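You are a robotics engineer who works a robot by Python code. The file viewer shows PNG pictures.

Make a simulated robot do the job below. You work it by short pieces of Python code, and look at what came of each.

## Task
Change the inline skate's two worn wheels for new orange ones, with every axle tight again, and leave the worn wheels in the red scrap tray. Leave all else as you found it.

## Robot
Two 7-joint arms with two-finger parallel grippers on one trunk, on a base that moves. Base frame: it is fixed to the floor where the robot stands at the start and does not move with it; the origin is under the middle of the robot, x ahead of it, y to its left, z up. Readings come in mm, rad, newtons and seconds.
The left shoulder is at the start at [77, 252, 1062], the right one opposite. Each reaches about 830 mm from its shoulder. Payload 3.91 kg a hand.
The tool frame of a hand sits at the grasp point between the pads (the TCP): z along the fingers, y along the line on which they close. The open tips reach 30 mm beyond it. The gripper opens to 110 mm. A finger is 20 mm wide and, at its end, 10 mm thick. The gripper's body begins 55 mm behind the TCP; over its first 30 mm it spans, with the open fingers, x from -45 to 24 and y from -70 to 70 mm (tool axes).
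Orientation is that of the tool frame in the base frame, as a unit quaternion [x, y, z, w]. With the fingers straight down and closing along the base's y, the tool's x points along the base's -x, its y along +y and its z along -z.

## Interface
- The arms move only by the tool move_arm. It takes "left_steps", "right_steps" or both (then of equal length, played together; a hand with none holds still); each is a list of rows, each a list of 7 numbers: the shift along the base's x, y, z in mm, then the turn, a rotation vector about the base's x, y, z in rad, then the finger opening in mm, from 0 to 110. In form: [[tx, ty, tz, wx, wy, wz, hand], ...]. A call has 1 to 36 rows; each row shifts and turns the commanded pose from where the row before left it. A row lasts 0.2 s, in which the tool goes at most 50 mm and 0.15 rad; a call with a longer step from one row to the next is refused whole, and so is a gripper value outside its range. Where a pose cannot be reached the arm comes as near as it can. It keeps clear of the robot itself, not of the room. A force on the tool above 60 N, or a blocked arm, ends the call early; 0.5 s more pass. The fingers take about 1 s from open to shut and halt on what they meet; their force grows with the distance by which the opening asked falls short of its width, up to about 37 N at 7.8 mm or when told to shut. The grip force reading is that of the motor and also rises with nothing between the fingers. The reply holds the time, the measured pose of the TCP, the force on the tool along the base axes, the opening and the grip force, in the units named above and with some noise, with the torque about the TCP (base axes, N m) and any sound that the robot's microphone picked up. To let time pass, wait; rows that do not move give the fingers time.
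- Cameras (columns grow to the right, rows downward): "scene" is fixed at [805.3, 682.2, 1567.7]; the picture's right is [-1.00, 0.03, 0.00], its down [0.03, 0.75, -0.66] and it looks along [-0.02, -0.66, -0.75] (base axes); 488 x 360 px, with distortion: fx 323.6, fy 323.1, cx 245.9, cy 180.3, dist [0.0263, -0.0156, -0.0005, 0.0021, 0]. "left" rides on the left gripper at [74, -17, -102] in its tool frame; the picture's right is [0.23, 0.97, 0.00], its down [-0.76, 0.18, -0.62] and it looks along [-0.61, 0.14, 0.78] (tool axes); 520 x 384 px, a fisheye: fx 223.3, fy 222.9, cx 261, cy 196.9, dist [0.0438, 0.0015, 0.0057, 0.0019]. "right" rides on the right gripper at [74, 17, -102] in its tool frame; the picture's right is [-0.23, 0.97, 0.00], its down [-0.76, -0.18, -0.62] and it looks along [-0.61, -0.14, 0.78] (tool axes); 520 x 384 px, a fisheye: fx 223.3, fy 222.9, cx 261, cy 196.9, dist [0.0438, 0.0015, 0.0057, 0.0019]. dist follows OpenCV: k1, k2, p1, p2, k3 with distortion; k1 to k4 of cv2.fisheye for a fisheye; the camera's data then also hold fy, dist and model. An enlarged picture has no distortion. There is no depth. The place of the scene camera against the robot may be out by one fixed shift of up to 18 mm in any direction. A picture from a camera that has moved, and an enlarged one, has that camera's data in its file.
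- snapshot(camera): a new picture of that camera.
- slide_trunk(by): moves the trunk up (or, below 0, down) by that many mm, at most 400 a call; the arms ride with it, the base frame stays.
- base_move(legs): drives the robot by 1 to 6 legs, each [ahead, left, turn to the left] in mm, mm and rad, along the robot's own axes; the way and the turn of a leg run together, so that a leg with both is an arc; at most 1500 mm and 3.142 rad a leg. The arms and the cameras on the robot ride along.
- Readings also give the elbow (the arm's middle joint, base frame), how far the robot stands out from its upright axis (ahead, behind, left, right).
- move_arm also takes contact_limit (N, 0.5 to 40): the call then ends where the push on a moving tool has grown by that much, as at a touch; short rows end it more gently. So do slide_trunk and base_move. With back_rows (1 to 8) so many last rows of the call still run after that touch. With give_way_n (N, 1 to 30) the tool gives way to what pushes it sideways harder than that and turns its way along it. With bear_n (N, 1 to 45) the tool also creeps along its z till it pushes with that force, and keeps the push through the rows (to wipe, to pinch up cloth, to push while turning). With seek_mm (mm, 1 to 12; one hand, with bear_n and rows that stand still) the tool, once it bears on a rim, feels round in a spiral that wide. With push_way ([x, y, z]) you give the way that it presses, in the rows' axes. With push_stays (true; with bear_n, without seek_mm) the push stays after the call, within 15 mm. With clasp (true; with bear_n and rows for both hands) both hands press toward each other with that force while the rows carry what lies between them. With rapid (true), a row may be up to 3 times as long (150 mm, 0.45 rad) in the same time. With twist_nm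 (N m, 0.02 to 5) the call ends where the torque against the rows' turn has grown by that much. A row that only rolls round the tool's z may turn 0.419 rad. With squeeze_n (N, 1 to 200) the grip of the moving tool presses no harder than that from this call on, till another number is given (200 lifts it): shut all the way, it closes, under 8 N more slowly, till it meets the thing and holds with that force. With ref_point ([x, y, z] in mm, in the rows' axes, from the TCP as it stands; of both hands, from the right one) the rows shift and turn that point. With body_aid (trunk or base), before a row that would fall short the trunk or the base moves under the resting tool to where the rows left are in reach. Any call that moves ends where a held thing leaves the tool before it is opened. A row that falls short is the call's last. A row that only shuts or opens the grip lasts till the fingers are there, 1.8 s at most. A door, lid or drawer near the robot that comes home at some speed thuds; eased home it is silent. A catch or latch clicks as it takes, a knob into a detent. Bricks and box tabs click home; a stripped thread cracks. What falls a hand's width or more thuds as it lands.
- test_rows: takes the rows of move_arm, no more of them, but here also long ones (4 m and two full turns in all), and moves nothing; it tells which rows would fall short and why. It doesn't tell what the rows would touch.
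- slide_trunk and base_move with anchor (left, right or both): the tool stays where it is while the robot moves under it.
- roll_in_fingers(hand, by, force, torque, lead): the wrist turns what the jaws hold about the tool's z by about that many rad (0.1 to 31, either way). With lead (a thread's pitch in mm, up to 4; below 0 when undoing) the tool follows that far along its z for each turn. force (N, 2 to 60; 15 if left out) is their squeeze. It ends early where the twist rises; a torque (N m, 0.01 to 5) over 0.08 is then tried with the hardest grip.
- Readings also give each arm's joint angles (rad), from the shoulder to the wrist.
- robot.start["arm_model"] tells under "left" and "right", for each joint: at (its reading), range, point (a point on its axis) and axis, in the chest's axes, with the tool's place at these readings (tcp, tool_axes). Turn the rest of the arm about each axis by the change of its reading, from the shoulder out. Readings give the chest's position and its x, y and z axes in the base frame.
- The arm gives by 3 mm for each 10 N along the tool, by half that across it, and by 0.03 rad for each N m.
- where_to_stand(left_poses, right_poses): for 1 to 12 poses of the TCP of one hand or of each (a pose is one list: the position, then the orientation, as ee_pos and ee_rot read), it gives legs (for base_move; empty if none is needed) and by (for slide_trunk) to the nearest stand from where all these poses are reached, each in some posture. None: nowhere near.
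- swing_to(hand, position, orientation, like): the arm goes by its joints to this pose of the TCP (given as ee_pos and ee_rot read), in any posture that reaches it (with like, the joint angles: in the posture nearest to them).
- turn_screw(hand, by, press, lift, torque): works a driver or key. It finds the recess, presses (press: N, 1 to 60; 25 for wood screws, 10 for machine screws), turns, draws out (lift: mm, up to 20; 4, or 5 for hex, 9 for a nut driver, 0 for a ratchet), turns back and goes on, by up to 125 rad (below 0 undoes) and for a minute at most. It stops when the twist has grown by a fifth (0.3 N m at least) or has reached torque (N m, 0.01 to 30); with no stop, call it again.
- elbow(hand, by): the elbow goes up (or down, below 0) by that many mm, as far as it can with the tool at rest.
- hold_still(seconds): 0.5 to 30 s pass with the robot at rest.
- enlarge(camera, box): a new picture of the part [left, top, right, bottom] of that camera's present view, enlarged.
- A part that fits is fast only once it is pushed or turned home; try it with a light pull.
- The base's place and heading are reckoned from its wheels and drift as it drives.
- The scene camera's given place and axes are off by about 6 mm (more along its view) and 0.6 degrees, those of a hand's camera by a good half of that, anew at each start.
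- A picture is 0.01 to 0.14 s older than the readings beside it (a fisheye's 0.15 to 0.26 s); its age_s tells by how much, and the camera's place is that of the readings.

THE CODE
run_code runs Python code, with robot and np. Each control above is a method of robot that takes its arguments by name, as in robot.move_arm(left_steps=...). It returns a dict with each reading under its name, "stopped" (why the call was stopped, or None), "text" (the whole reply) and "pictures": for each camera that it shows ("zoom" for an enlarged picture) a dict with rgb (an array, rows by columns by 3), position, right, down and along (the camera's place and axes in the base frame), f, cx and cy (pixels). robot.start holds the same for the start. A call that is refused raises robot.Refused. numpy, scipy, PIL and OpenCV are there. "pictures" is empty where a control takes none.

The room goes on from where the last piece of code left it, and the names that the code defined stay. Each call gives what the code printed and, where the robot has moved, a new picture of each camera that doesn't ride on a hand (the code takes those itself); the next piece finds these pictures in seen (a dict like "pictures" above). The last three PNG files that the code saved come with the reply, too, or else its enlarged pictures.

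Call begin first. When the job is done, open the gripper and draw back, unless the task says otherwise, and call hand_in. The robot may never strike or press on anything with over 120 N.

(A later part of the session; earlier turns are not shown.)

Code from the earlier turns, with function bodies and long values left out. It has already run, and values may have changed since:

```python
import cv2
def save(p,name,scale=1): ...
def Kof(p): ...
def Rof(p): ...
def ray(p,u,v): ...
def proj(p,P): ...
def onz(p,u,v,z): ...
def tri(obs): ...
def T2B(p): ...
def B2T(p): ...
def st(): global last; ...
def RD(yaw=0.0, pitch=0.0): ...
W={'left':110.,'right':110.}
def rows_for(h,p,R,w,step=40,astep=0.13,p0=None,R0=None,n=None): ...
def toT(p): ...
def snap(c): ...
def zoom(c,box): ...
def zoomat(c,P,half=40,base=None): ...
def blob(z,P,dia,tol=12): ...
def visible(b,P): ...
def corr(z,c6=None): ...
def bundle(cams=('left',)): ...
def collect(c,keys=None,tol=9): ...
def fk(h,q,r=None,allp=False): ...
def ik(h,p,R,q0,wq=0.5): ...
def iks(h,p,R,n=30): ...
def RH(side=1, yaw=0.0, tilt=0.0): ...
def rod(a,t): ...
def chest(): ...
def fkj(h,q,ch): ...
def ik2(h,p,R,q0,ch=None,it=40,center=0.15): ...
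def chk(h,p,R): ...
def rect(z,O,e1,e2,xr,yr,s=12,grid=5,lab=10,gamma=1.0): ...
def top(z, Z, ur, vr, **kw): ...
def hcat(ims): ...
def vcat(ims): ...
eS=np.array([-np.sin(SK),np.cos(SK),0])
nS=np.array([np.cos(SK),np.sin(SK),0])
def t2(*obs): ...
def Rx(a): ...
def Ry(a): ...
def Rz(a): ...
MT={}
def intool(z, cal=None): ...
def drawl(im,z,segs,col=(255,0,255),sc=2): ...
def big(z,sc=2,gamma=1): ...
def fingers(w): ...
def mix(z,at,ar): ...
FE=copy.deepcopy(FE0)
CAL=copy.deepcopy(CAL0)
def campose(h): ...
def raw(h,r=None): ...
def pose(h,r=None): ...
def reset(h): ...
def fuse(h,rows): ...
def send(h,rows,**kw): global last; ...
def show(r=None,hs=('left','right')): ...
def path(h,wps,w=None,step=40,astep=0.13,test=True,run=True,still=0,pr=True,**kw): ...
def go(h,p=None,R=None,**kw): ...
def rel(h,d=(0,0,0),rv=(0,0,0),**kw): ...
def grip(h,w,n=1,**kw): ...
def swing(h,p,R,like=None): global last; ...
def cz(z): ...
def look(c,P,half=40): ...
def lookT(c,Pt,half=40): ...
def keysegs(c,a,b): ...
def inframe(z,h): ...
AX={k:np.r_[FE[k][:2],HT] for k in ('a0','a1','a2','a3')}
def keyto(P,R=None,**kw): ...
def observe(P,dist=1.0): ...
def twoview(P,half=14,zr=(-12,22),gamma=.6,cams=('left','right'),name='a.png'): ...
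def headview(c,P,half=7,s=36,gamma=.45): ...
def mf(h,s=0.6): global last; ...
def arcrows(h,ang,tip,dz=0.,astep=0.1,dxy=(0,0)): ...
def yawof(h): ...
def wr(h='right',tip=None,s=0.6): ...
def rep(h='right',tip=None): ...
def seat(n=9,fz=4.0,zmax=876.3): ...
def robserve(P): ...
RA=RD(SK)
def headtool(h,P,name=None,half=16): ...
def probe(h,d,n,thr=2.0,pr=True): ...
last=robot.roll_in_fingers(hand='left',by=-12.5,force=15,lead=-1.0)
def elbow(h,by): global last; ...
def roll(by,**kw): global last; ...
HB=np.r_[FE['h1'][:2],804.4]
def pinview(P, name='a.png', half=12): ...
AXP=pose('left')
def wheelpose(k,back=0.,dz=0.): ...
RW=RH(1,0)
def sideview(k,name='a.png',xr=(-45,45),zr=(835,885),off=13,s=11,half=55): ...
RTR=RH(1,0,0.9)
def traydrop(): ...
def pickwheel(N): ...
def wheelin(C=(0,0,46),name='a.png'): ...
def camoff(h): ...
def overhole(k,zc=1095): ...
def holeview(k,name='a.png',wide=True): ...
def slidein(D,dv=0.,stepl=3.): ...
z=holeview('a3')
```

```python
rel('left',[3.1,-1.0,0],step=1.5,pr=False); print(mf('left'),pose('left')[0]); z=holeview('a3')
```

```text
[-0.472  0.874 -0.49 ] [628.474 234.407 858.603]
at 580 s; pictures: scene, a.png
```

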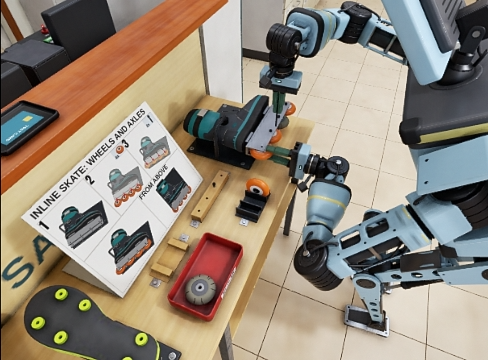

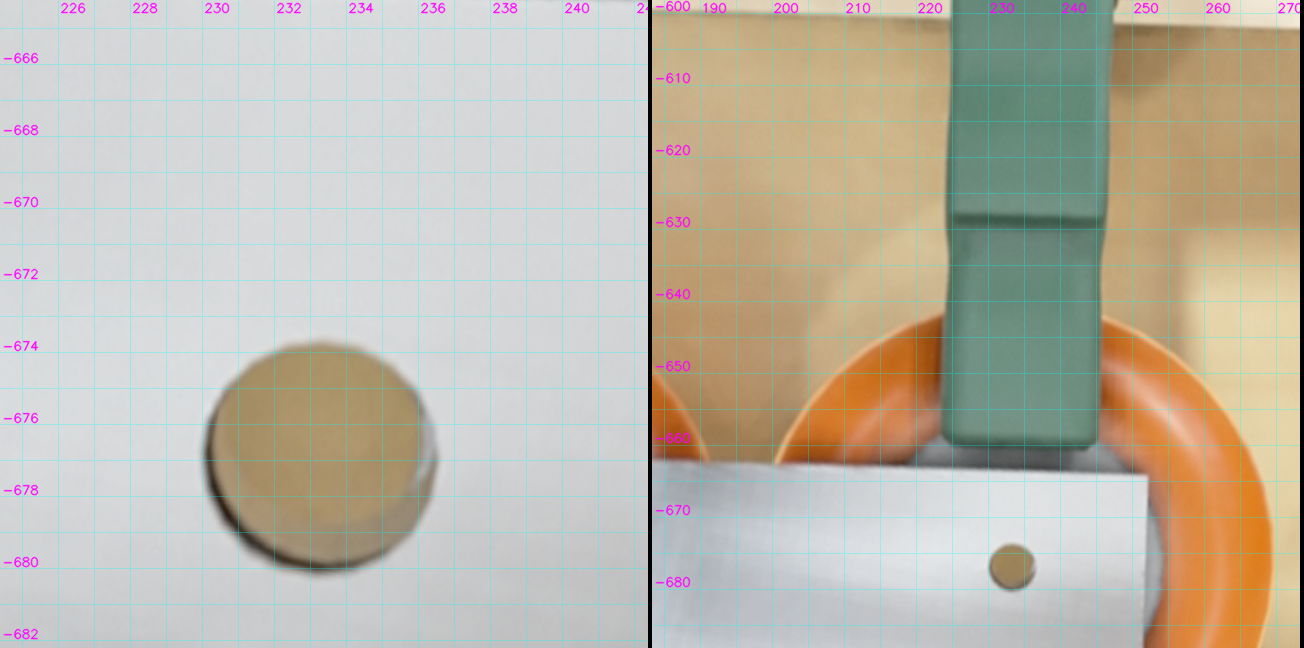

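```python
WP3=pose('left')
rel('left',[0.1,0.1,-0.2],pr=False)
send('left',[[0,0,0,0,0,0,w] for w in (20,20,24,24,28,28,32,32,38,38,42,42)]); W['left']=42.; show(hs=('left',))
rel('left',-nS*45,step=5); z=holeview('a3')
```

```text
left p [628.5 234.7 858.3] d [-1.   0.4  0.9] x [0.028 1.    0.004] z [ 1.    -0.028  0.004] F [-0.1  0.3 -0.8] M [-0.01  0.02  0.  ] w 42.2 g 0.1 q [ 1.35  0.46 -1.48  2.11 -0.74 -1.54 -0.11]
left p [583.4 235.9 858.2] d [-0.5 -0.2 -0.7] x [0.028 1.    0.004] z [ 1.    -0.028  0.004] F [ 0.7  0.6 -0.3] M [ 0.02 -0.02 -0.03] w 42.2 g 0.1 q [ 1.3   0.46 -1.54  2.21 -0.83 -1.63 -0.15]
at 585 s; pictures: scene, a.png
```

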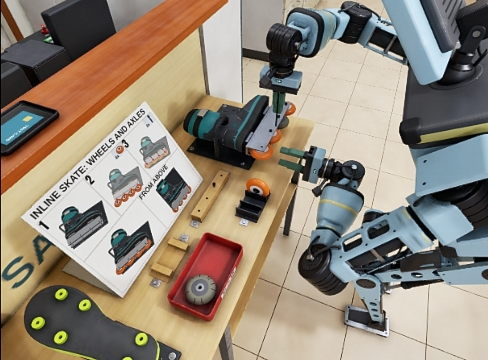

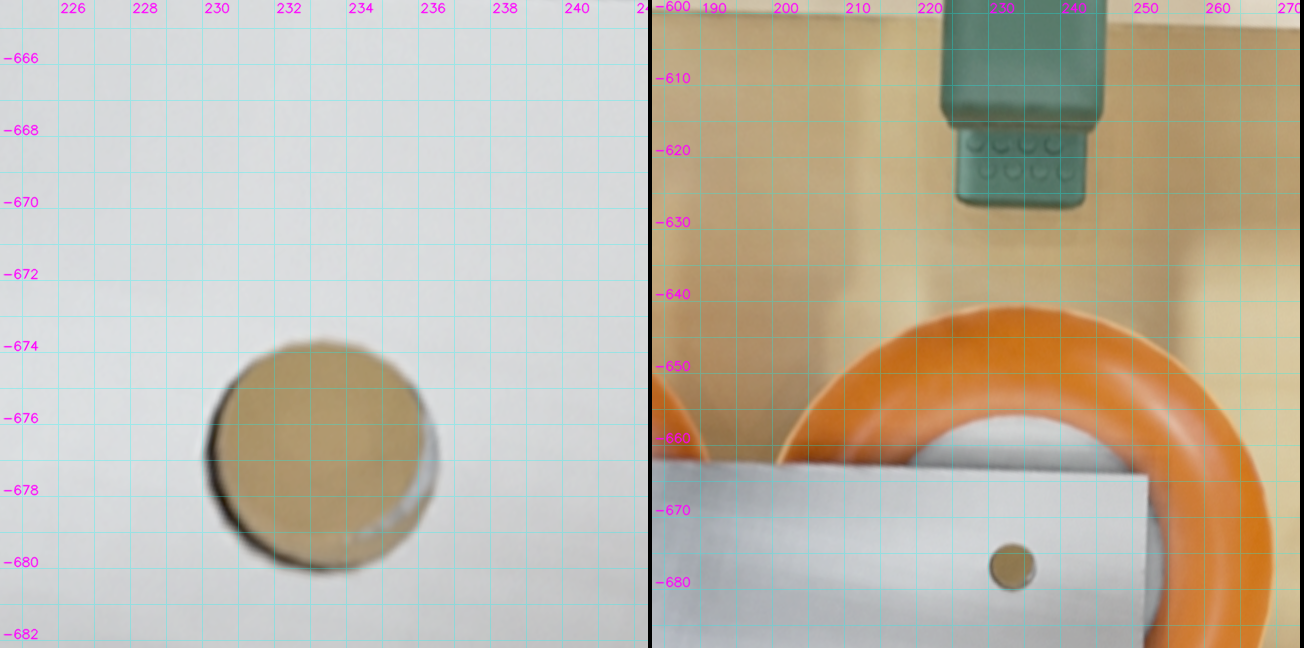

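```python
rel('right',[0,-60,50],pr=False); robserve(AX['a3'])
path('left',[([570,236,890],RH(1,0,0.15)),([585,250,950],RH(1,0,0.6)),([630,380,970],RTR),([700,390,960],RD(-0.8)),(AXP[0]+[0,0,60],RA)],w=26,step=30); 
elbow('left',50)
go('left',AXP[0]+[0,0,18],RA,step=10); st()
HP=AXP[0]-[0,0,63.5-39.5]   # head top
def axleview(HP,name='a.png'):
    h='left'; z=intool(zoomat(h,HP,30,cz(snap(h)))); p,R=pose(h); Pt=R.T@(HP-p); print('in tool',Pt.round(1))
    im=rect(z,[0,0,Pt[2]],[0,1,0],[1,0,0],(-14,14),(-12,20),s=22,gamma=.6,lab=5); cv2.circle(im,(14*22,20*22),int(4.75*22),(255,0,0),1,cv2.LINE_AA)
    im2=rect(z,[0,0,(R.T@(HB-p))[2]],[0,1,0],[1,0,0],(-14,14),(-12,20),s=22,gamma=.6,lab=5); cv2.circle(im2,(14*22,20*22),int(3.6*22),(255,0,0),1,cv2.LINE_AA)
    save(hcat([im,im2]),name)
axleview(HP)
```

```text
left p [772.7 386.5 904.8] d [-0.3 -0.9 -0.9] x [-1.     0.027  0.   ] z [-0.    -0.001 -1.   ] F [0.  0.9 0.3] M [ 0.01 -0.03  0.01] w 26.2 g 0.0 q [ 2.06  0.42 -1.34  1.06  1.42 -1.72  0.59]
left p [772.7 386.5 904.8] d [-0.7 -0.6 -0.9] x [-1.     0.027  0.   ] z [-0.    -0.001 -1.   ] F [ 0.6 -0.5 -0.9] M [-0.01 -0.    0.  ] w 26.2 g 0.2 q [ 2.25  0.43 -1.73  1.06  1.73 -1.53  0.59]
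elbow [ 505.  537. 1101.]
left p [772.8 386.5 862.9] d [ 0.6 -0.6  0.3] x [-1.     0.027  0.   ] z [-0.    -0.001 -1.   ] F [-0.3 -0.  -0.8] M [ 0.01  0.01 -0.01] w 26.2 g 0.0 q [ 2.18  0.43 -1.73  1.07  1.69 -1.47  0.59]
in tool [ 0.1  0.1 42. ]
at 598 s; pictures: scene, a.png
```

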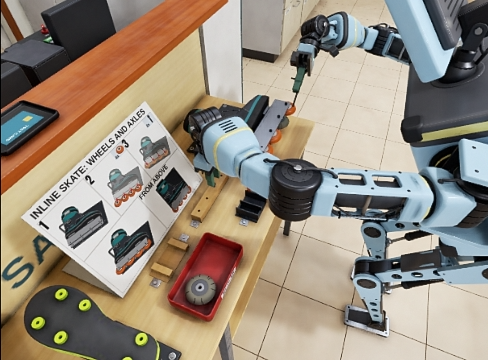

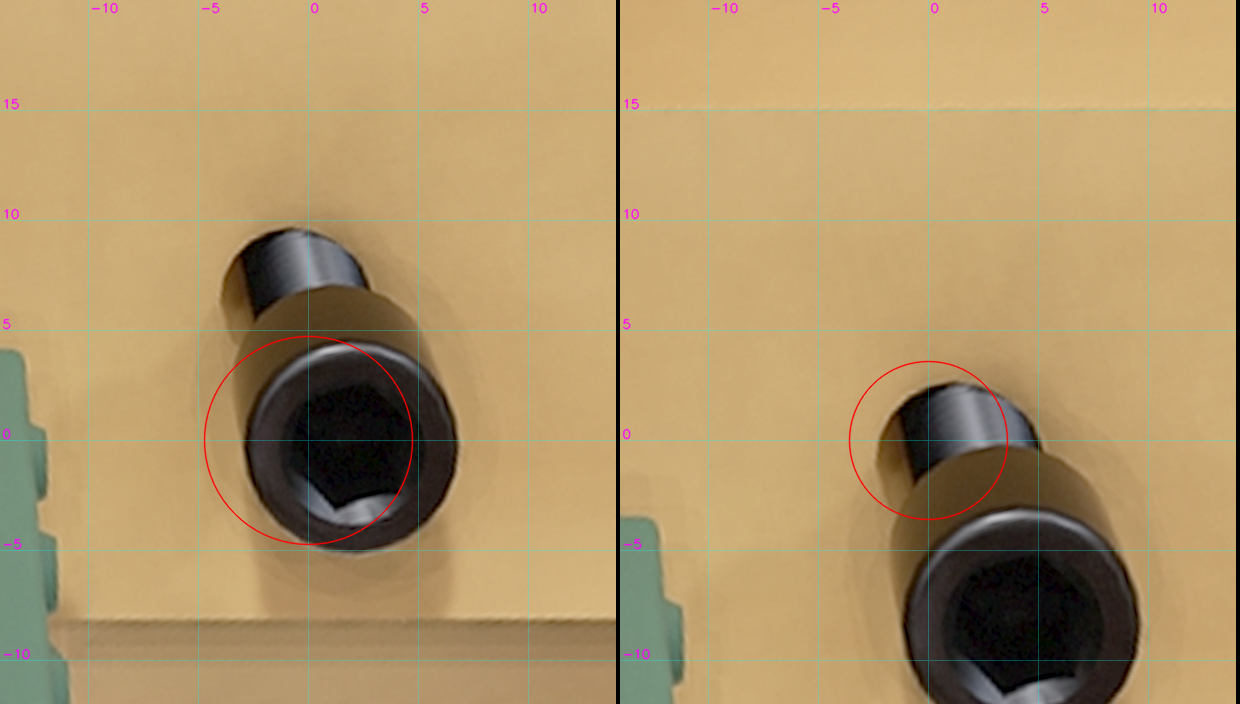

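```python
rel('left',[0.4,1.2,-19],step=3,contact_limit=4); grip('left',0,n=2,squeeze_n=25); print(mf('left'))
AT=np.array([0,0,62.5])
rel('left',[0,0,30],step=3,contact_limit=4); rel('left',[0,0,70],step=20,pr=False)
HL={k:np.r_[FE[k][:2],874.2] for k in AX}
path('left',[([700,280,980],RA),(HL['a3']+[0,0,62.5+25],RA)],step=25,pr=False); go('left',HL['a3']+[0,0,62.5+8],RA,step=5); st()
z=pinview(HL['a3'],'b.png')
zs=twoview(HL['a3'],half=14,zr=(-6,48),cams=('right','left'))
```

```text
left p [773.3 387.7 844.1] d [ 0.3 -0.2  1.2] x [-1.     0.027  0.   ] z [-0.    -0.001 -1.   ] F [ 0.6  0.3 -0.1] M [ 0.02  0.03 -0.03] w 26.2 g 0.0 q [ 2.19  0.43 -1.78  1.07  1.71 -1.43  0.59]
left p [773.3 387.7 844.1] d [ 0.2 -0.3  1.2] x [-1.     0.027  0.   ] z [-0.    -0.001 -1.   ] F [0.9 0.3 0. ] M [-0.06  0.01  0.05] w 8.7 g 22.8 q [ 2.19  0.43 -1.78  1.07  1.71 -1.43  0.59]
[-0.096 -0.031  0.35 ]
left p [773.2 387.3 873.8] d [-0.2 -2.1 -1.7] x [-1.     0.028  0.   ] z [-0.    -0.002 -1.   ] F [0.1 1.  0.6] M [0.01 0.01 0.01] w 8.7 g 22.9 q [ 2.23  0.43 -1.76  1.07  1.72 -1.48  0.59]
left p [673.2 233.1 944.6] d [ 0.2 -1.6 -0.5] x [-1.     0.027  0.   ] z [-0.    -0.001 -1.   ] F [-0.2  1.1 -0.2] M [-0.   -0.02  0.01] w 8.7 g 22.8 q [ 2.35  0.3  -1.67  1.44  1.78 -1.56  1.09]
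target in tool [ 0.   0.3 70.4]
right image right = [ 0.91 -0.41  0.  ] view down 32 deg
left image right = [ 0.22 -0.97  0.  ] view down 67 deg
at 610 s; pictures: scene, b.png, a.png
```

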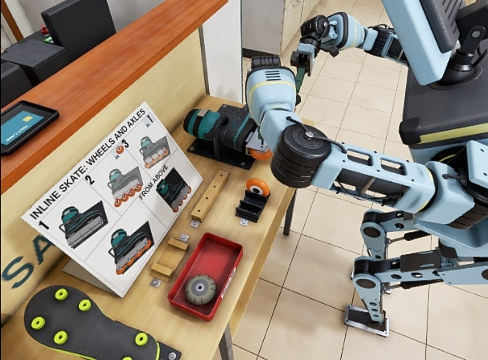

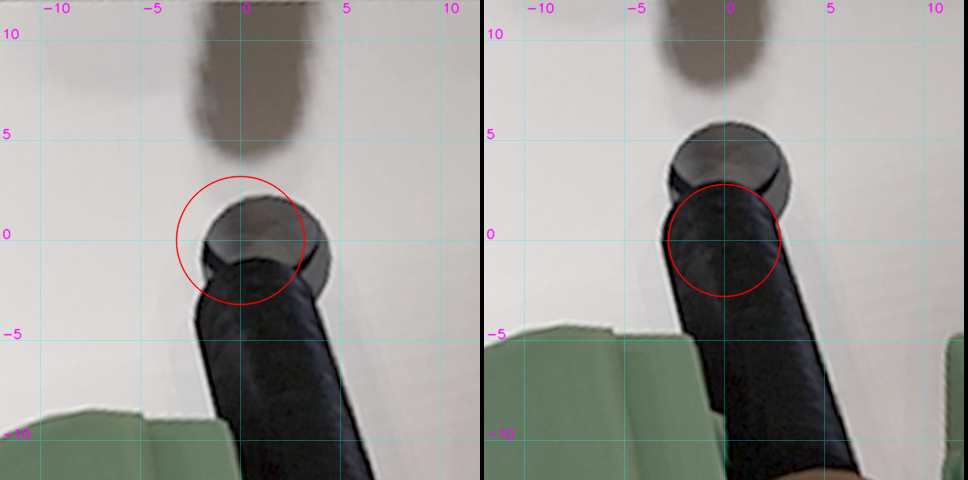

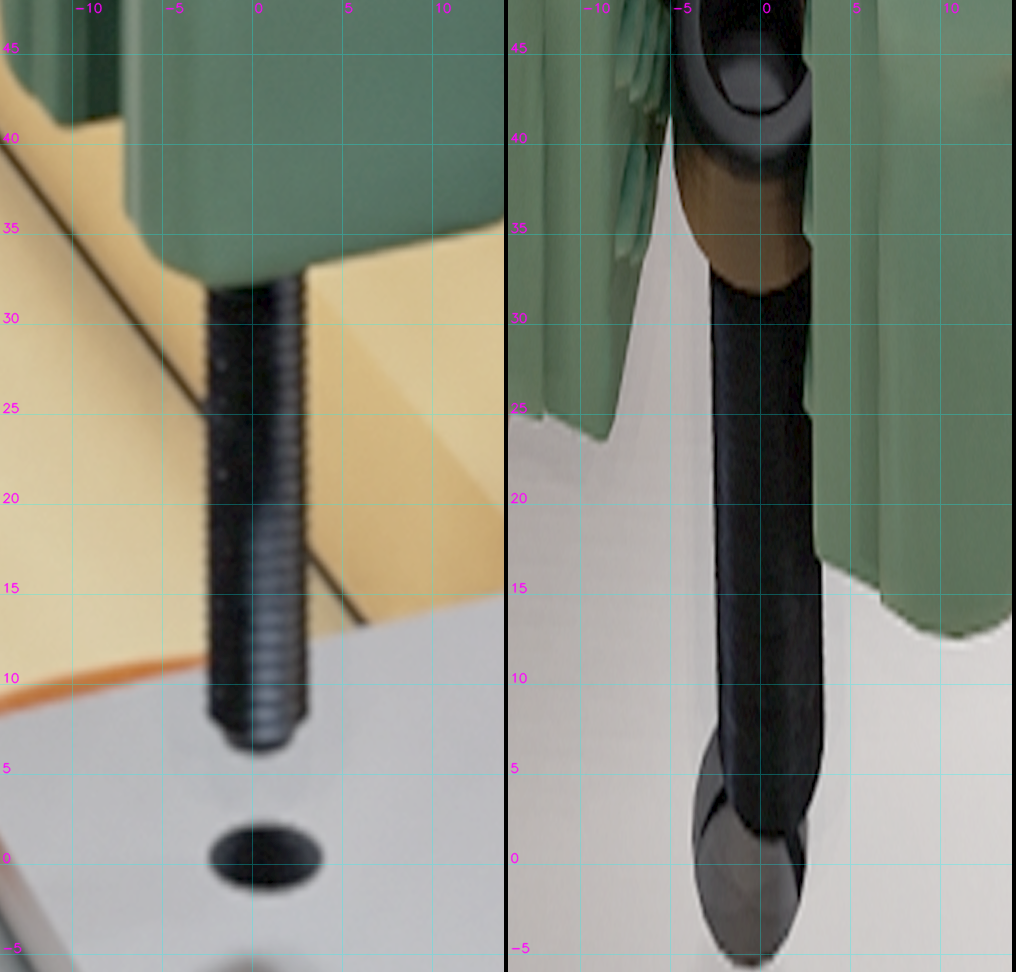

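```python
rel('left',[1.1,1.4,-4],pr=False); st(); z=pinview(HL['a3'],'b.png')
def pinin(zend=906.):
    while pose('left')[0][2]>zend:
        rel('left',[0,0,-2 if pose('left')[0][2]>911.5 else -1],pr=False); F=mf('left',0.5); print(pose('left')[0].round(1),F.round(1),B2T(last['left_moment']).round(2))
        if F[2]>2.5: return F
        if np.hypot(*F[:2])>1.2: rel('left',np.r_[np.clip(F[:2]*0.2,-.5,.5),0],pr=False)
F=pinin()
zs=twoview(HL['a3'],half=18,zr=(-6,30),cams=('right','left'))
```

```text
target in tool [ 0.9 -1.1 66.4]
[674.  234.5 938.8] [0.3 0.  0. ] [-0.01  0.01  0.  ]
[673.9 234.6 937. ] [-0.3 -0.3  0. ] [0.02 0.03 0.  ]
[673.9 234.8 935.1] [-0.3 -0.3 -0.1] [-0.01 -0.02  0.01]
[674.  234.8 933.3] [-0.2 -0.2  0.1] [ 0.01  0.   -0.04]
[674.  234.9 931.3] [ 0.1 -0.9  0.3] [-0.07  0.01  0.  ]
[674.  234.8 929.2] [-0.1  0.2 -0. ] [ 0.01 -0.03  0.03]
[674.  234.7 927.2] [ 0.  -0.  -0.4] [ 0.04  0.01 -0.01]
[674.  234.5 925.2] [-0.   0.1  0.1] [ 0.01  0.   -0.02]
[674.  234.4 923.1] [ 0.1 -0.4  0.1] [-0.01  0.01  0.  ]
[673.9 234.5 921.1] [-0.3 -0.7  0.3] [-0.03 -0.03  0.02]
[674.  234.5 919.1] [-0.  -0.  -0.3] [-0.01 -0.    0.03]
[674.1 234.5 916.9] [-0.2  0.1  0. ] [-0.03  0.02 -0.03]
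[674.  234.5 914.9] [-0.2 -0.2  0.3] [ 0.01  0.04 -0.02]
[673.9 234.5 912.6] [ 0.2 -0.  -0.6] [-0.04 -0.01  0.  ]
[674.  234.6 910.7] [ 0.3 -2.7  0.8] [-0.09 -0.01 -0.01]
[674.4 234.3 909.6] [-0.5 -0.9  0.4] [-0.06  0.03  0.01]
[674.5 234.3 908.4] [-0.1 -2.9 -0.3] [-0.04 -0.04 -0.01]
[674.4 233.9 907. ] [-0.3 -0.8 -0.8] [-0.03 -0.    0.01]
[674.4 234.  906.1] [ 0.4 -2.2  1.9] [-0.02 -0.01  0.04]
[674.3 233.7 905.4] [-0.2  0.1  4.3] [-0.02  0.   -0.05]
right image right = [ 0.91 -0.41  0.  ] view down 32 deg
left image right = [ 0.21 -0.98  0.  ] view down 62 deg
at 632 s; pictures: scene, b.png, a.png
```

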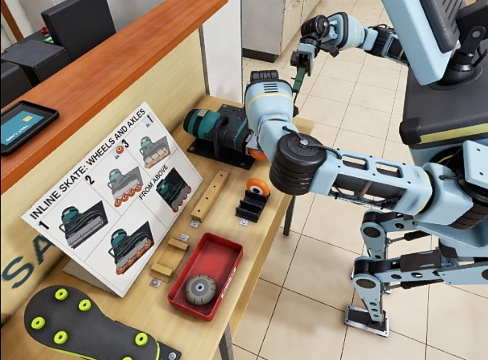

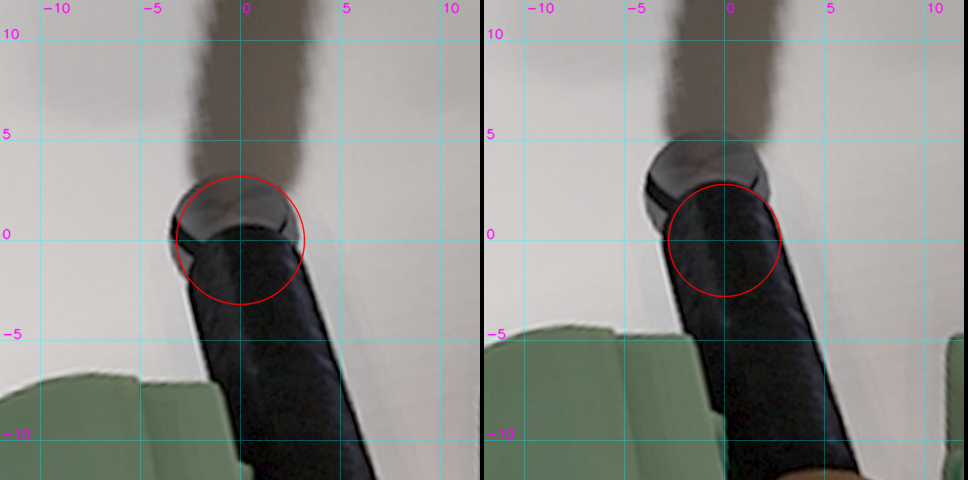

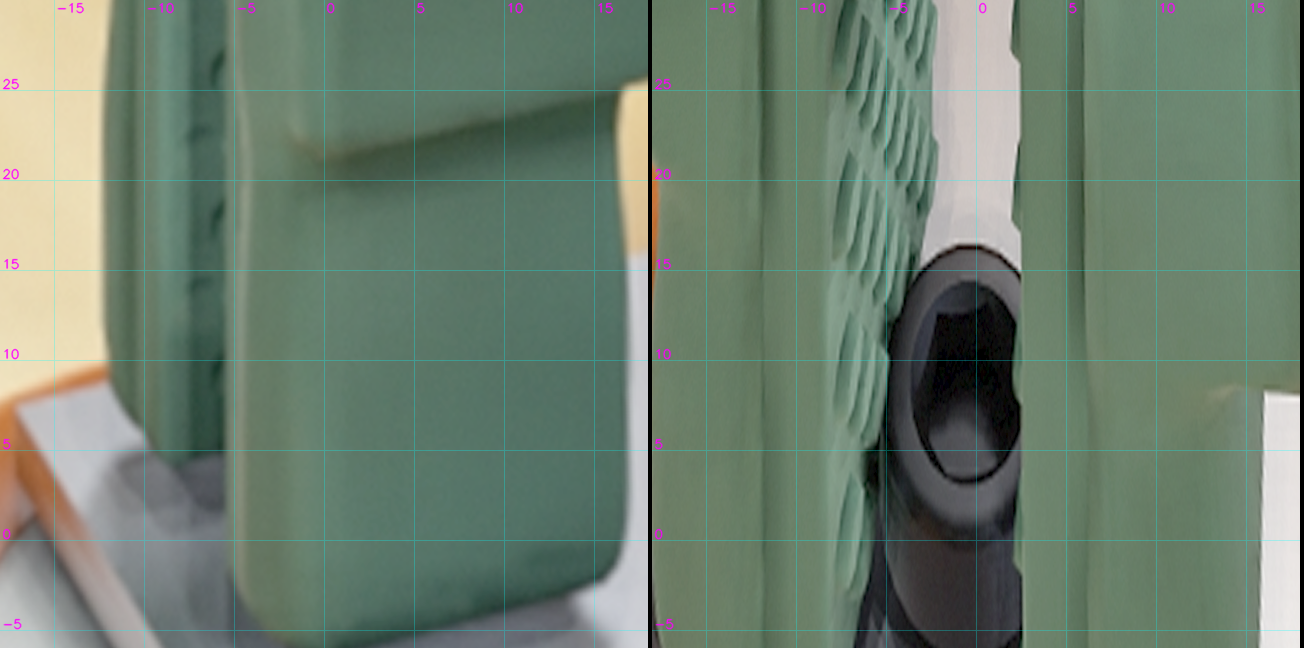

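```python
Z3=np.zeros(3)
for a in [-0.5,-0.8,-1.0,-1.0]:
    send('left',arcrows('left',a,Z3,dz=a/(2*np.pi),astep=0.14)); F,M=rep('left',AT)
    if abs(M[2])>0.1 or np.hypot(*F[:2])>6: break
# light pull: does the thread hold?
for i in range(3):
    rel('left',[0,0,0.8],pr=False); F,M=rep('left',AT)
    if F[2]<-2: break
```

```text
tip [674.1 233.5 842.9] yaw -0.527 q7 0.61 F [ 0.3 -0.2  2.6] Mtip [-0.01  0.02  0.01] w 8.2 
tip [673.9 233.5 842.9] yaw -1.328 q7 -0.19 F [ 0.8 -1.9  4.3] Mtip [ 0.09  0.02 -0.01] w 8.2 
tip [673.7 233.7 842.9] yaw -2.328 q7 -1.19 F [-2.3 -0.8  2.8] Mtip [ 0.05 -0.11  0.02] w 8.2 
tip [673.8 233.8 843. ] yaw 2.956 q7 -2.19 F [-2.2 -1.2  3.1] Mtip [ 0.08 -0.13 -0.04] w 8.2 
tip [673.7 233.9 843.9] yaw 2.957 q7 -2.19 F [-2.2 -0.7  3.5] Mtip [ 0.   -0.1  -0.03] w 8.2 
tip [673.6 233.9 844.7] yaw 2.957 q7 -2.19 F [-2.2 -1.   0.6] Mtip [ 0.04 -0.07 -0.01] w 8.2 
tip [673.5 233.9 845.3] yaw 2.958 q7 -2.19 F [-2.5 -1.3 -1.4] Mtip [ 0.11 -0.12 -0.05] w 8.2
at 644 s; pictures: scene
```

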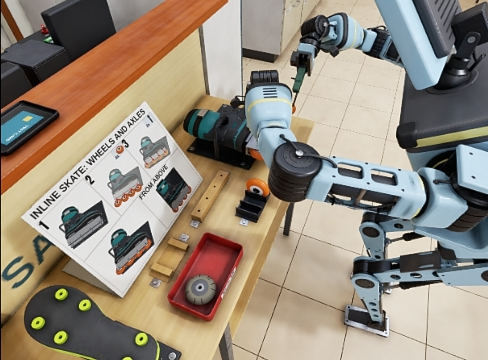

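```python
up=0
for i in range(3):
    rel('left',[-0.15,-0.1,0.7],pr=False); up+=0.7; F,M=rep('left',AT)
    if F[2]<-3.5: break
zs=twoview(HL['a3'],half=18,zr=(-6,30),cams=('right','left'))
```

```text
tip [673.3 233.8 845.8] yaw 2.958 q7 -2.19 F [-2.1 -1.7 -3. ] Mtip [ 0.09 -0.08 -0.  ] w 8.2 
tip [673.1 233.7 846.3] yaw 2.958 q7 -2.19 F [-2.3  0.5 -4.6] Mtip [-0.04 -0.05 -0.03] w 8.2 
right image right = [ 0.91 -0.41  0.  ] view down 32 deg
left image right = [-0.07  1.    0.  ] view down 62 deg
at 646 s; pictures: scene, a.png
```

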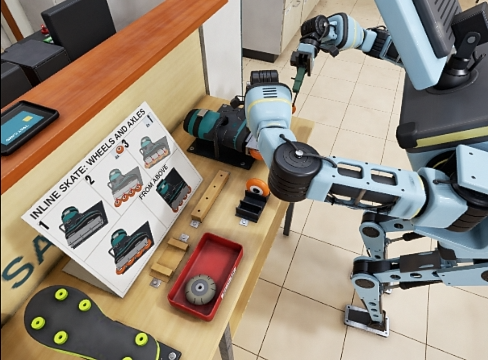

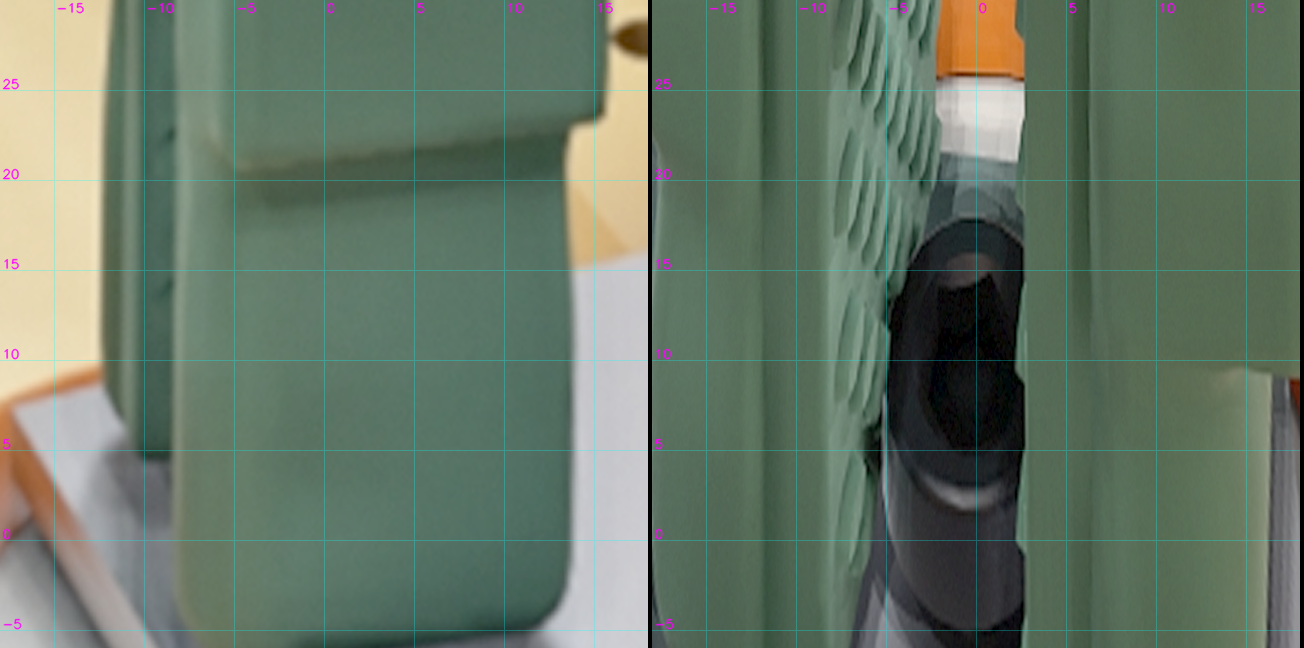

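```python
rel('left',[-0.2,0,-1.5],pr=False); grip('left',18,n=1)
path('left',[(HL['a3']+[0.2,0.1,34.6],RD(-1.6)),(None,RA)]); st()
headtool('left',HL['a3']+[0,0,9],'b.png')
roll(28,force=15,lead=1.0)
zs=twoview(HL['a3'],half=18,zr=(-6,30),cams=('right','left'))
```

```text
left p [673.3 233.6 907.2] d [ 0.  -0.8  0.6] x [ 0.983 -0.182 -0.006] z [-0.005  0.002 -1.   ] F [-0.7  0.9 -0.3] M [-0.   -0.04 -0.01] w 18.3 g 0.1 q [ 2.26  0.31 -1.58  1.46  1.67 -1.61 -2.18]
left p [673.4 233.5 908.9] d [-0.1 -0.2  0.5] x [-1.     0.027  0.001] z [-0.001  0.    -1.   ] F [-1.1  0.3  0.1] M [-0.02  0.02 -0.02] w 18.3 g 0.2 q [ 2.34  0.3  -1.71  1.45  1.77 -1.52  1.1 ]
in tool [ 0.2 -0.1 25.7]
left p [673.4 234.1 905.4] d [0. 0. 0.] x [ 0.838 -0.546 -0.001] z [ 0.002  0.006 -1.   ] F [-0.3 -0.1  0.6] M [ 0.01  0.   -0.01] w 15.8 g 0.1 q [ 1.95  0.25 -1.15  1.46  1.33 -1.92 -2.6 ]
  t 716.4 stopped None ['fingers rolled: 22.515', 'strokes: 8']
elbow [ 518.  484. 1000.]
right image right = [ 0.91 -0.41  0.  ] view down 32 deg
left image right = [0.32 0.95 0.  ] view down 62 deg
at 716 s; pictures: scene, b.png, a.png
```

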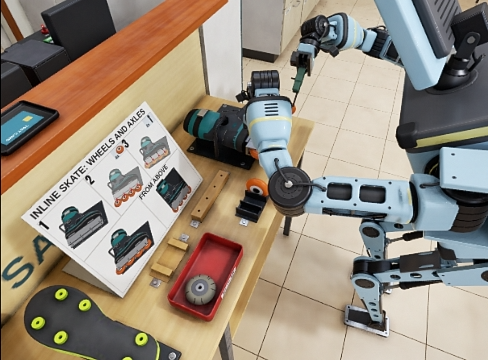

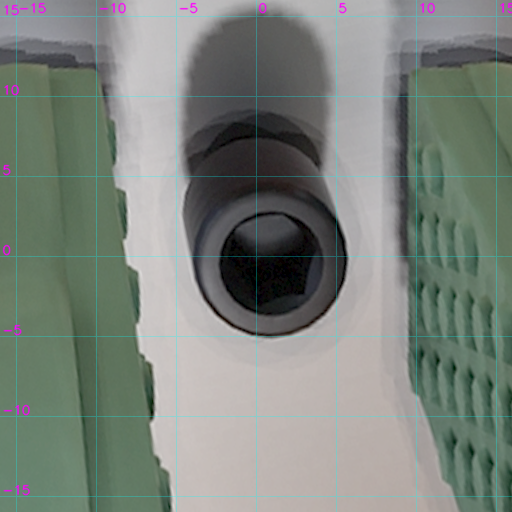

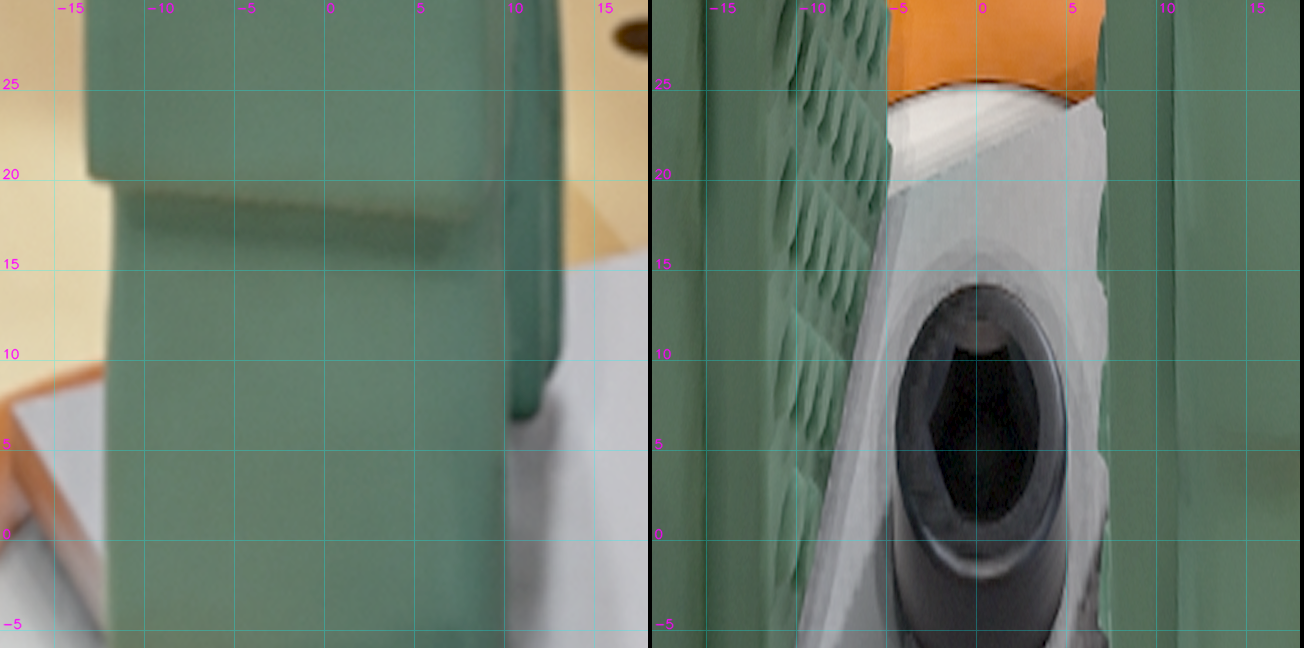

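```python
rel('left',[0,0,35],step=8,pr=False); elbow('left',80)
robserve(AX['a1'])
path('left',[(AX['a2']+[0,0,70],RD(-1.8)),(AX['a1']+[0,0,60],RA)],w=22); elbow('left',40)
go('left',AX['a1']+[0,0,33],RA,step=8); st()
headtool('left',AX['a1']+[0,0,0.8],'b.png')
```

```text
left p [673.9 233.3 940.6] d [ 0.5 -0.6  0.7] x [ 0.838 -0.546 -0.001] z [ 0.002  0.006 -1.   ] F [-0.1 -0.3  0. ] M [0.01 0.04 0.  ] w 15.8 g 0.0 q [ 2.34  0.3  -1.67  1.43  1.77 -1.57 -2.6 ]
elbow [ 511.  494. 1126.]
left p [669.5  73.4 939.7] d [ 0.7 -0.7 -0.5] x [-1.     0.026 -0.001] z [ 0.001  0.    -1.   ] F [-0.   0.1  0.2] M [-0.04  0.01  0.04] w 21.9 g 0.2 q [ 2.33 -0.18 -1.66  0.95  1.8  -1.58  1.1 ]
left p [669.5  73.4 939.7] d [ 0.8 -0.8 -0.5] x [-1.     0.026 -0.001] z [ 0.001  0.    -1.   ] F [ 0.9 -0.  -0.9] M [-0.   -0.02  0.02] w 21.9 g 0.1 q [ 2.37 -0.19 -1.72  0.95  1.86 -1.56  1.09]
  t 727.8 stopped None ['left hand out of reach, approached as far as the arm can: row 1']
elbow [ 507.  336. 1128.]
left p [669.5  73.9 913.1] d [1.2 0.4 0.4] x [-1.     0.026 -0.001] z [ 0.001  0.001 -1.   ] F [ 0.2  0.3 -0.6] M [ 0.02 -0.05  0.02] w 21.9 g 0.1 q [ 2.33 -0.18 -1.73  0.98  1.83 -1.52  1.11]
in tool [ 0.4 -0.2 32.3]
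at 730 s; pictures: scene, b.png
```

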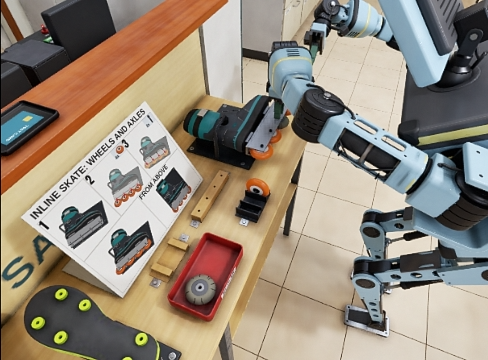

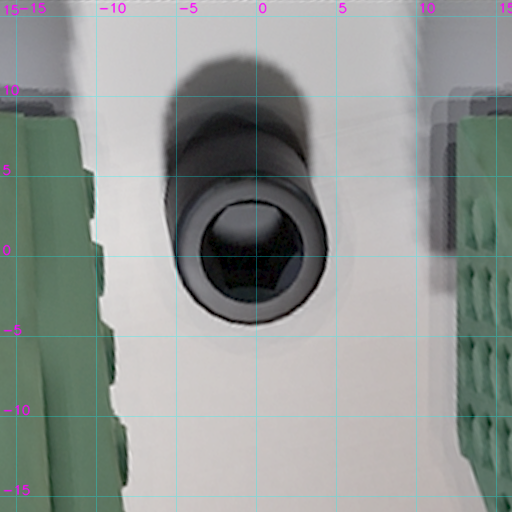

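```python
rel('left',[-0.4,-0.3,-5],step=3,pr=False)
hit,F=probe('left',[0,0,-1],8)
ZP1=pose('left')[0][2]+F[2]*0.3; print('TCP z at plate touch',ZP1)
rel('left',[0,0,F[2]*0.3+1.3]); st(); headtool('left',AX['a1']+[0,0,0.8],'b.png')
roll(-30,force=15,lead=-1.0)
zs=twoview(HL['a1'],half=18,zr=(-6,30),cams=('right','left'))
```

```text
[669.5  73.7 907.2] [0.  0.1 0.2]
[669.6  73.6 906.2] [ 0.2 -0.  -0. ]
[669.6  73.4 905.3] [ 0.2 -0.1 -0.1]
[669.7  73.3 904.3] [-0.4 -0.1  0.8]
[669.8  73.2 903.4] [-0.2  0.2  2.2]
TCP z at plate touch 904.0958234069138
left p [669.7  73.2 905.3] d [-0.6 -0.3 -0.5] x [-1.     0.025 -0.002] z [ 0.002  0.001 -1.   ] F [0.1 0.2 0.2] M [ 0.02 -0.01  0.01] w 21.9 g 0.1 q [ 2.31 -0.18 -1.74  0.98  1.82 -1.51  1.11]
in tool [ 0.6  0.5 24.5]
left p [670.5  73.7 907.7] d [0. 0. 0.] x [-0.977 -0.215 -0.01 ] z [ 0.006  0.019 -1.   ] F [ 0.4 -1.   0.3] M [-0.01 -0.01  0.  ] w 16.8 g 0.0 q [ 1.89 -0.29 -0.95  0.97  0.92 -1.97  1.26]
  t 799.3 stopped None ['fingers rolled: -15.952', 'strokes: 6']
elbow [499. 310. 999.]
right image right = [ 0.91 -0.41  0.  ] view down 32 deg
left image right = [ 0.48 -0.88  0.  ] view down 61 deg
at 799 s; pictures: scene, b.png, a.png
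```

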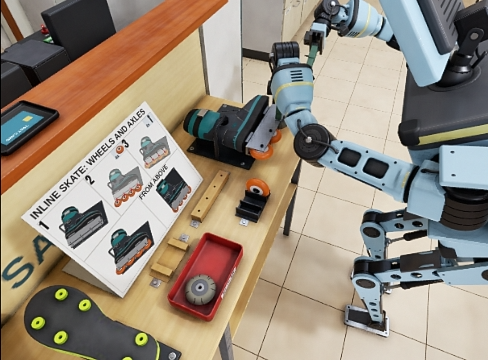

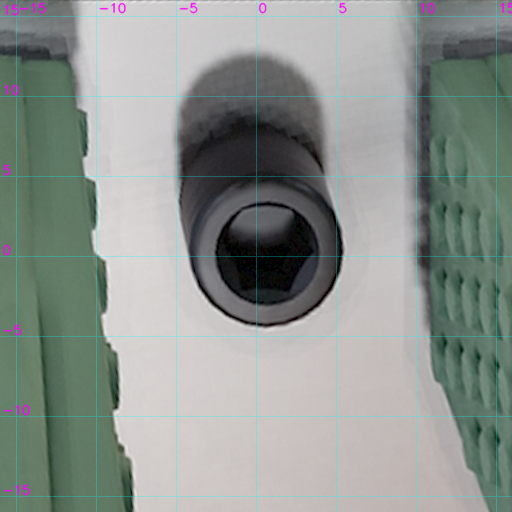

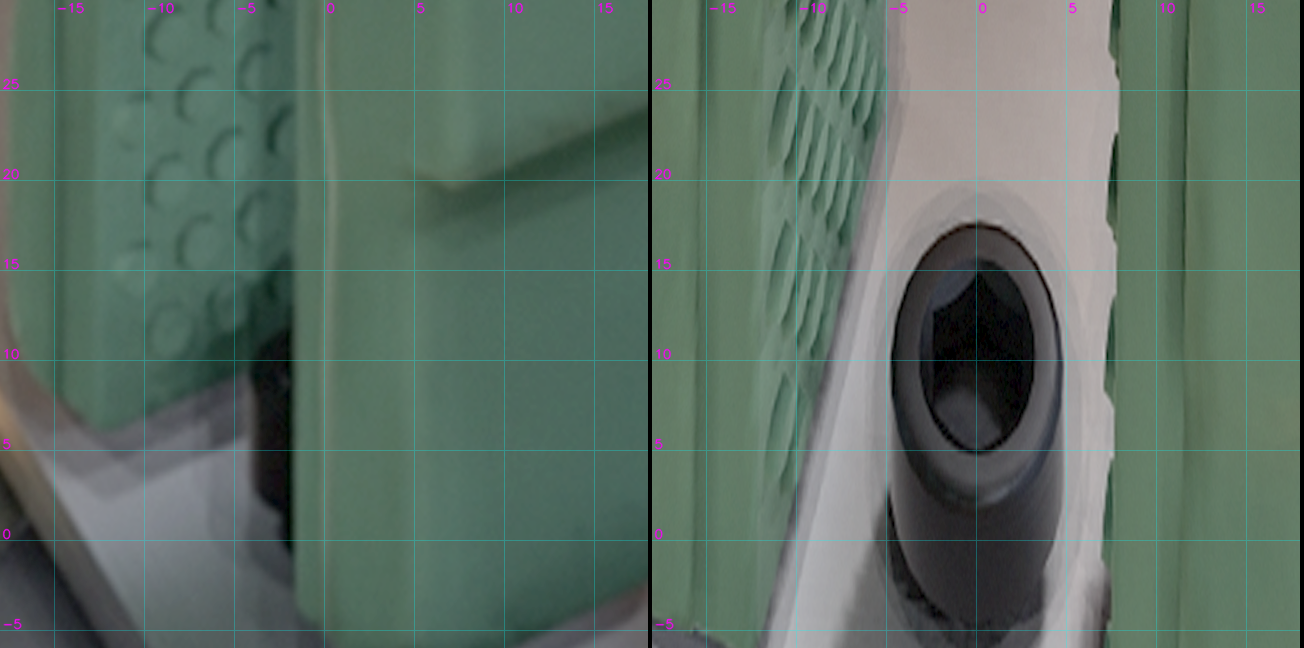

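```python
elbow('left',100)
go('left',[669.5,73.5,908],RA); st(); headtool('left',AX['a1']+[0,0,3.3],'b.png')
roll(-16,force=15,lead=-1.0)
zs=twoview(HL['a1'],half=18,zr=(-6,30),cams=('right','left'))
```

```text
left p [670.5  73.7 907.7] d [-0.2  0.1  0.3] x [-0.977 -0.215 -0.01 ] z [ 0.006  0.019 -1.   ] F [-0.6 -0.2 -0.4] M [-0.03 -0.03 -0.01] w 16.8 g 0.1 q [ 2.26 -0.18 -1.63  0.98  1.7  -1.59  1.36]
elbow [ 515.  337. 1093.]
left p [669.   72.8 908.8] d [-0.5 -0.7  0.8] x [-1.     0.028  0.   ] z [-0.     0.001 -1.   ] F [ 0.4 -0.4 -0.7] M [-0.04  0.02 -0.01] w 16.8 g 0.1 q [ 2.25 -0.17 -1.6   0.99  1.68 -1.59  1.12]
in tool [-0.1  0.9 25.5]
left p [669.4  73.7 915.4] d [0. 0. 0.] x [-0.018 -1.     0.   ] z [ 0.004 -0.001 -1.   ] F [-0.1 -0.6  0.3] M [-0.01 -0.01 -0.02] w 8.9 g 19.2 q [ 1.95 -0.25 -1.02  0.99  1.05 -1.94  2.63]
  t 830.3 stopped it has come off its thread and is still held ['fingers rolled: -7.854', 'strokes: 4', 'stopped: it has come off its thread and is still held']
elbow [ 508.  317. 1010.]
right image right = [ 0.91 -0.41  0.  ] view down 32 deg
left image right = [0.97 0.23 0.  ] view down 63 deg
at 830 s; pictures: scene, b.png, a.png
```

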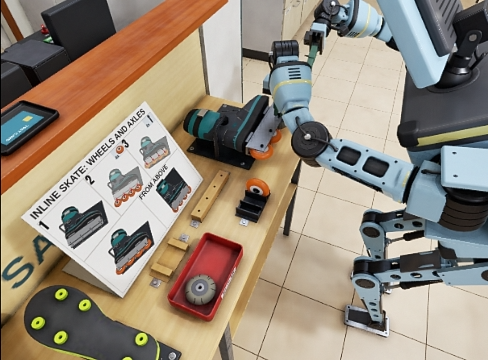

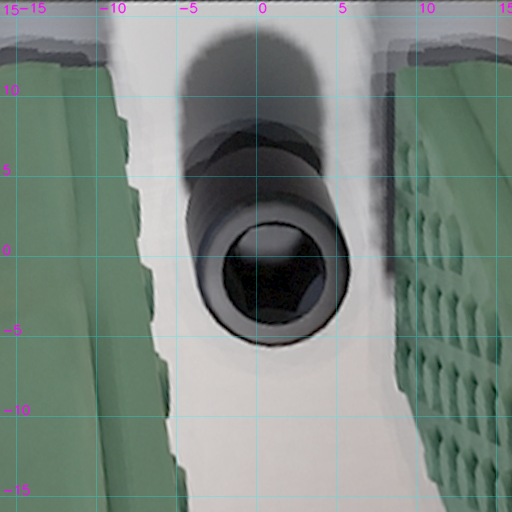

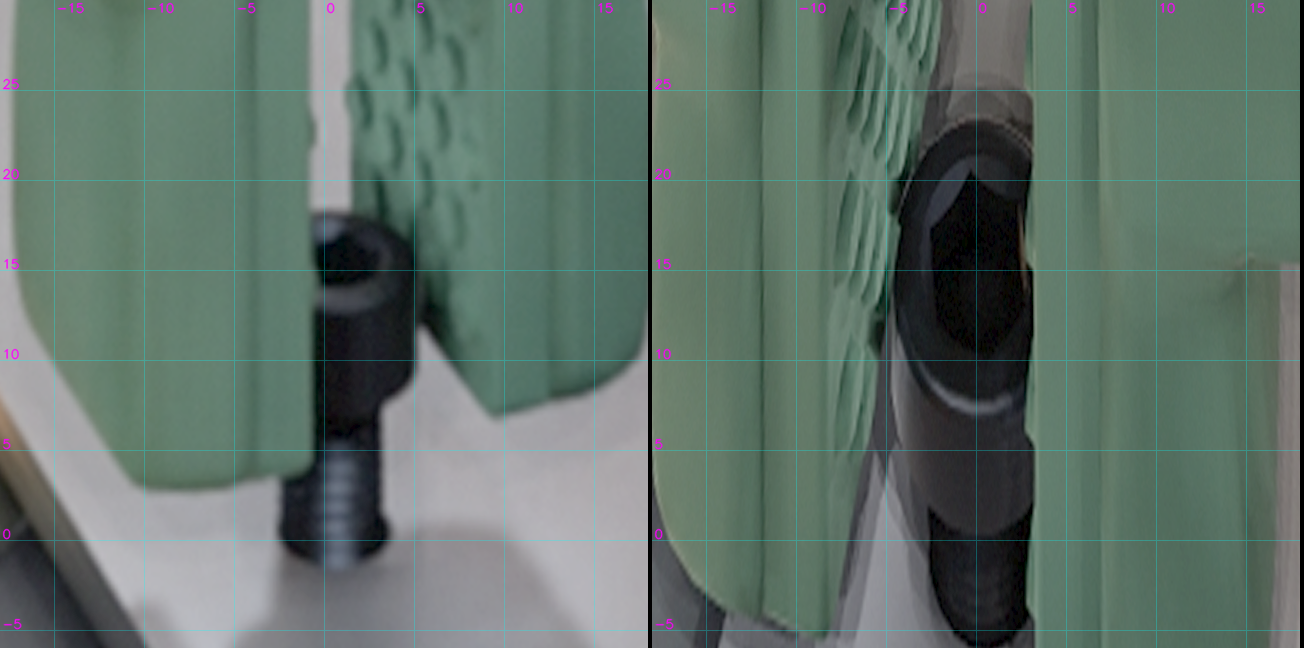

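```python
for i in range(3):
    ok=rel('left',[0,0,5],step=2.5,pr=False); F=mf('left'); print(pose('left')[0].round(1),F.round(1))
    if np.linalg.norm(F)>6: raise RuntimeError('stuck')
rel('left',[0,0,22],step=3,contact_limit=5); elbow('left',70); st()
zs=twoview(HL['a1'],half=18,zr=(-6,56),cams=('right',),name='b.png'); print(pose('left')[0])
AT=np.array([0,0,64.5])
p,R=pose('left')
path('left',[(p+[0,0,30],None),([690,220,990],RD(0.9)),([720,350,980],RD(0.4)),(HB+[0,0,64.5+50],RA)],step=30,pr=False)
go('left',HB+[0.6,0.6,64.5+12],RA,step=10); st(); z=pinview(HB)
```

```text
[669.7  73.7 920.2] [ 0.5  0.  -0.4]
[669.8  73.9 924.9] [-0.  -0.1 -0.2]
[669.9  73.8 929.7] [-0.1  0.2  0.3]
left p [669.8  73.8 951.6] d [-0.3 -0.1 -0.4] x [-0.018 -1.    -0.   ] z [ 0.003  0.    -1.   ] F [0.4 0.5 0.1] M [-0.01 -0.01 -0.02] w 8.8 g 25.1 q [ 2.17 -0.2  -1.29  0.95  1.43 -1.81  2.68]
left p [669.8  73.8 951.6] d [-0.1  0.  -0.1] x [-0.018 -1.    -0.   ] z [ 0.003  0.    -1.   ] F [-0.6  0.3  0.2] M [0.04 0.02 0.02] w 8.8 g 24.8 q [ 2.34 -0.18 -1.61  0.95  1.77 -1.62  2.68]
  t 837.8 stopped None ['left hand out of reach, approached as far as the arm can: row 1']
elbow [ 513.  338. 1119.]
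right image right = [ 0.91 -0.41  0.  ] view down 32 deg
[669.834  73.772 951.62 ]
left p [773.3 386.5 881.1] d [ 0.1 -1.6  1.4] x [-1.     0.027 -0.   ] z [ 0.  0. -1.] F [ 0.4 -0.4  0.2] M [-0.03  0.01  0.03] w 8.8 g 25.8 q [ 2.12  0.44 -1.48  1.08  1.51 -1.64  0.6 ]
target in tool [ 0.6 -0.4 76.7]
at 844 s; pictures: scene, b.png, a.png
```

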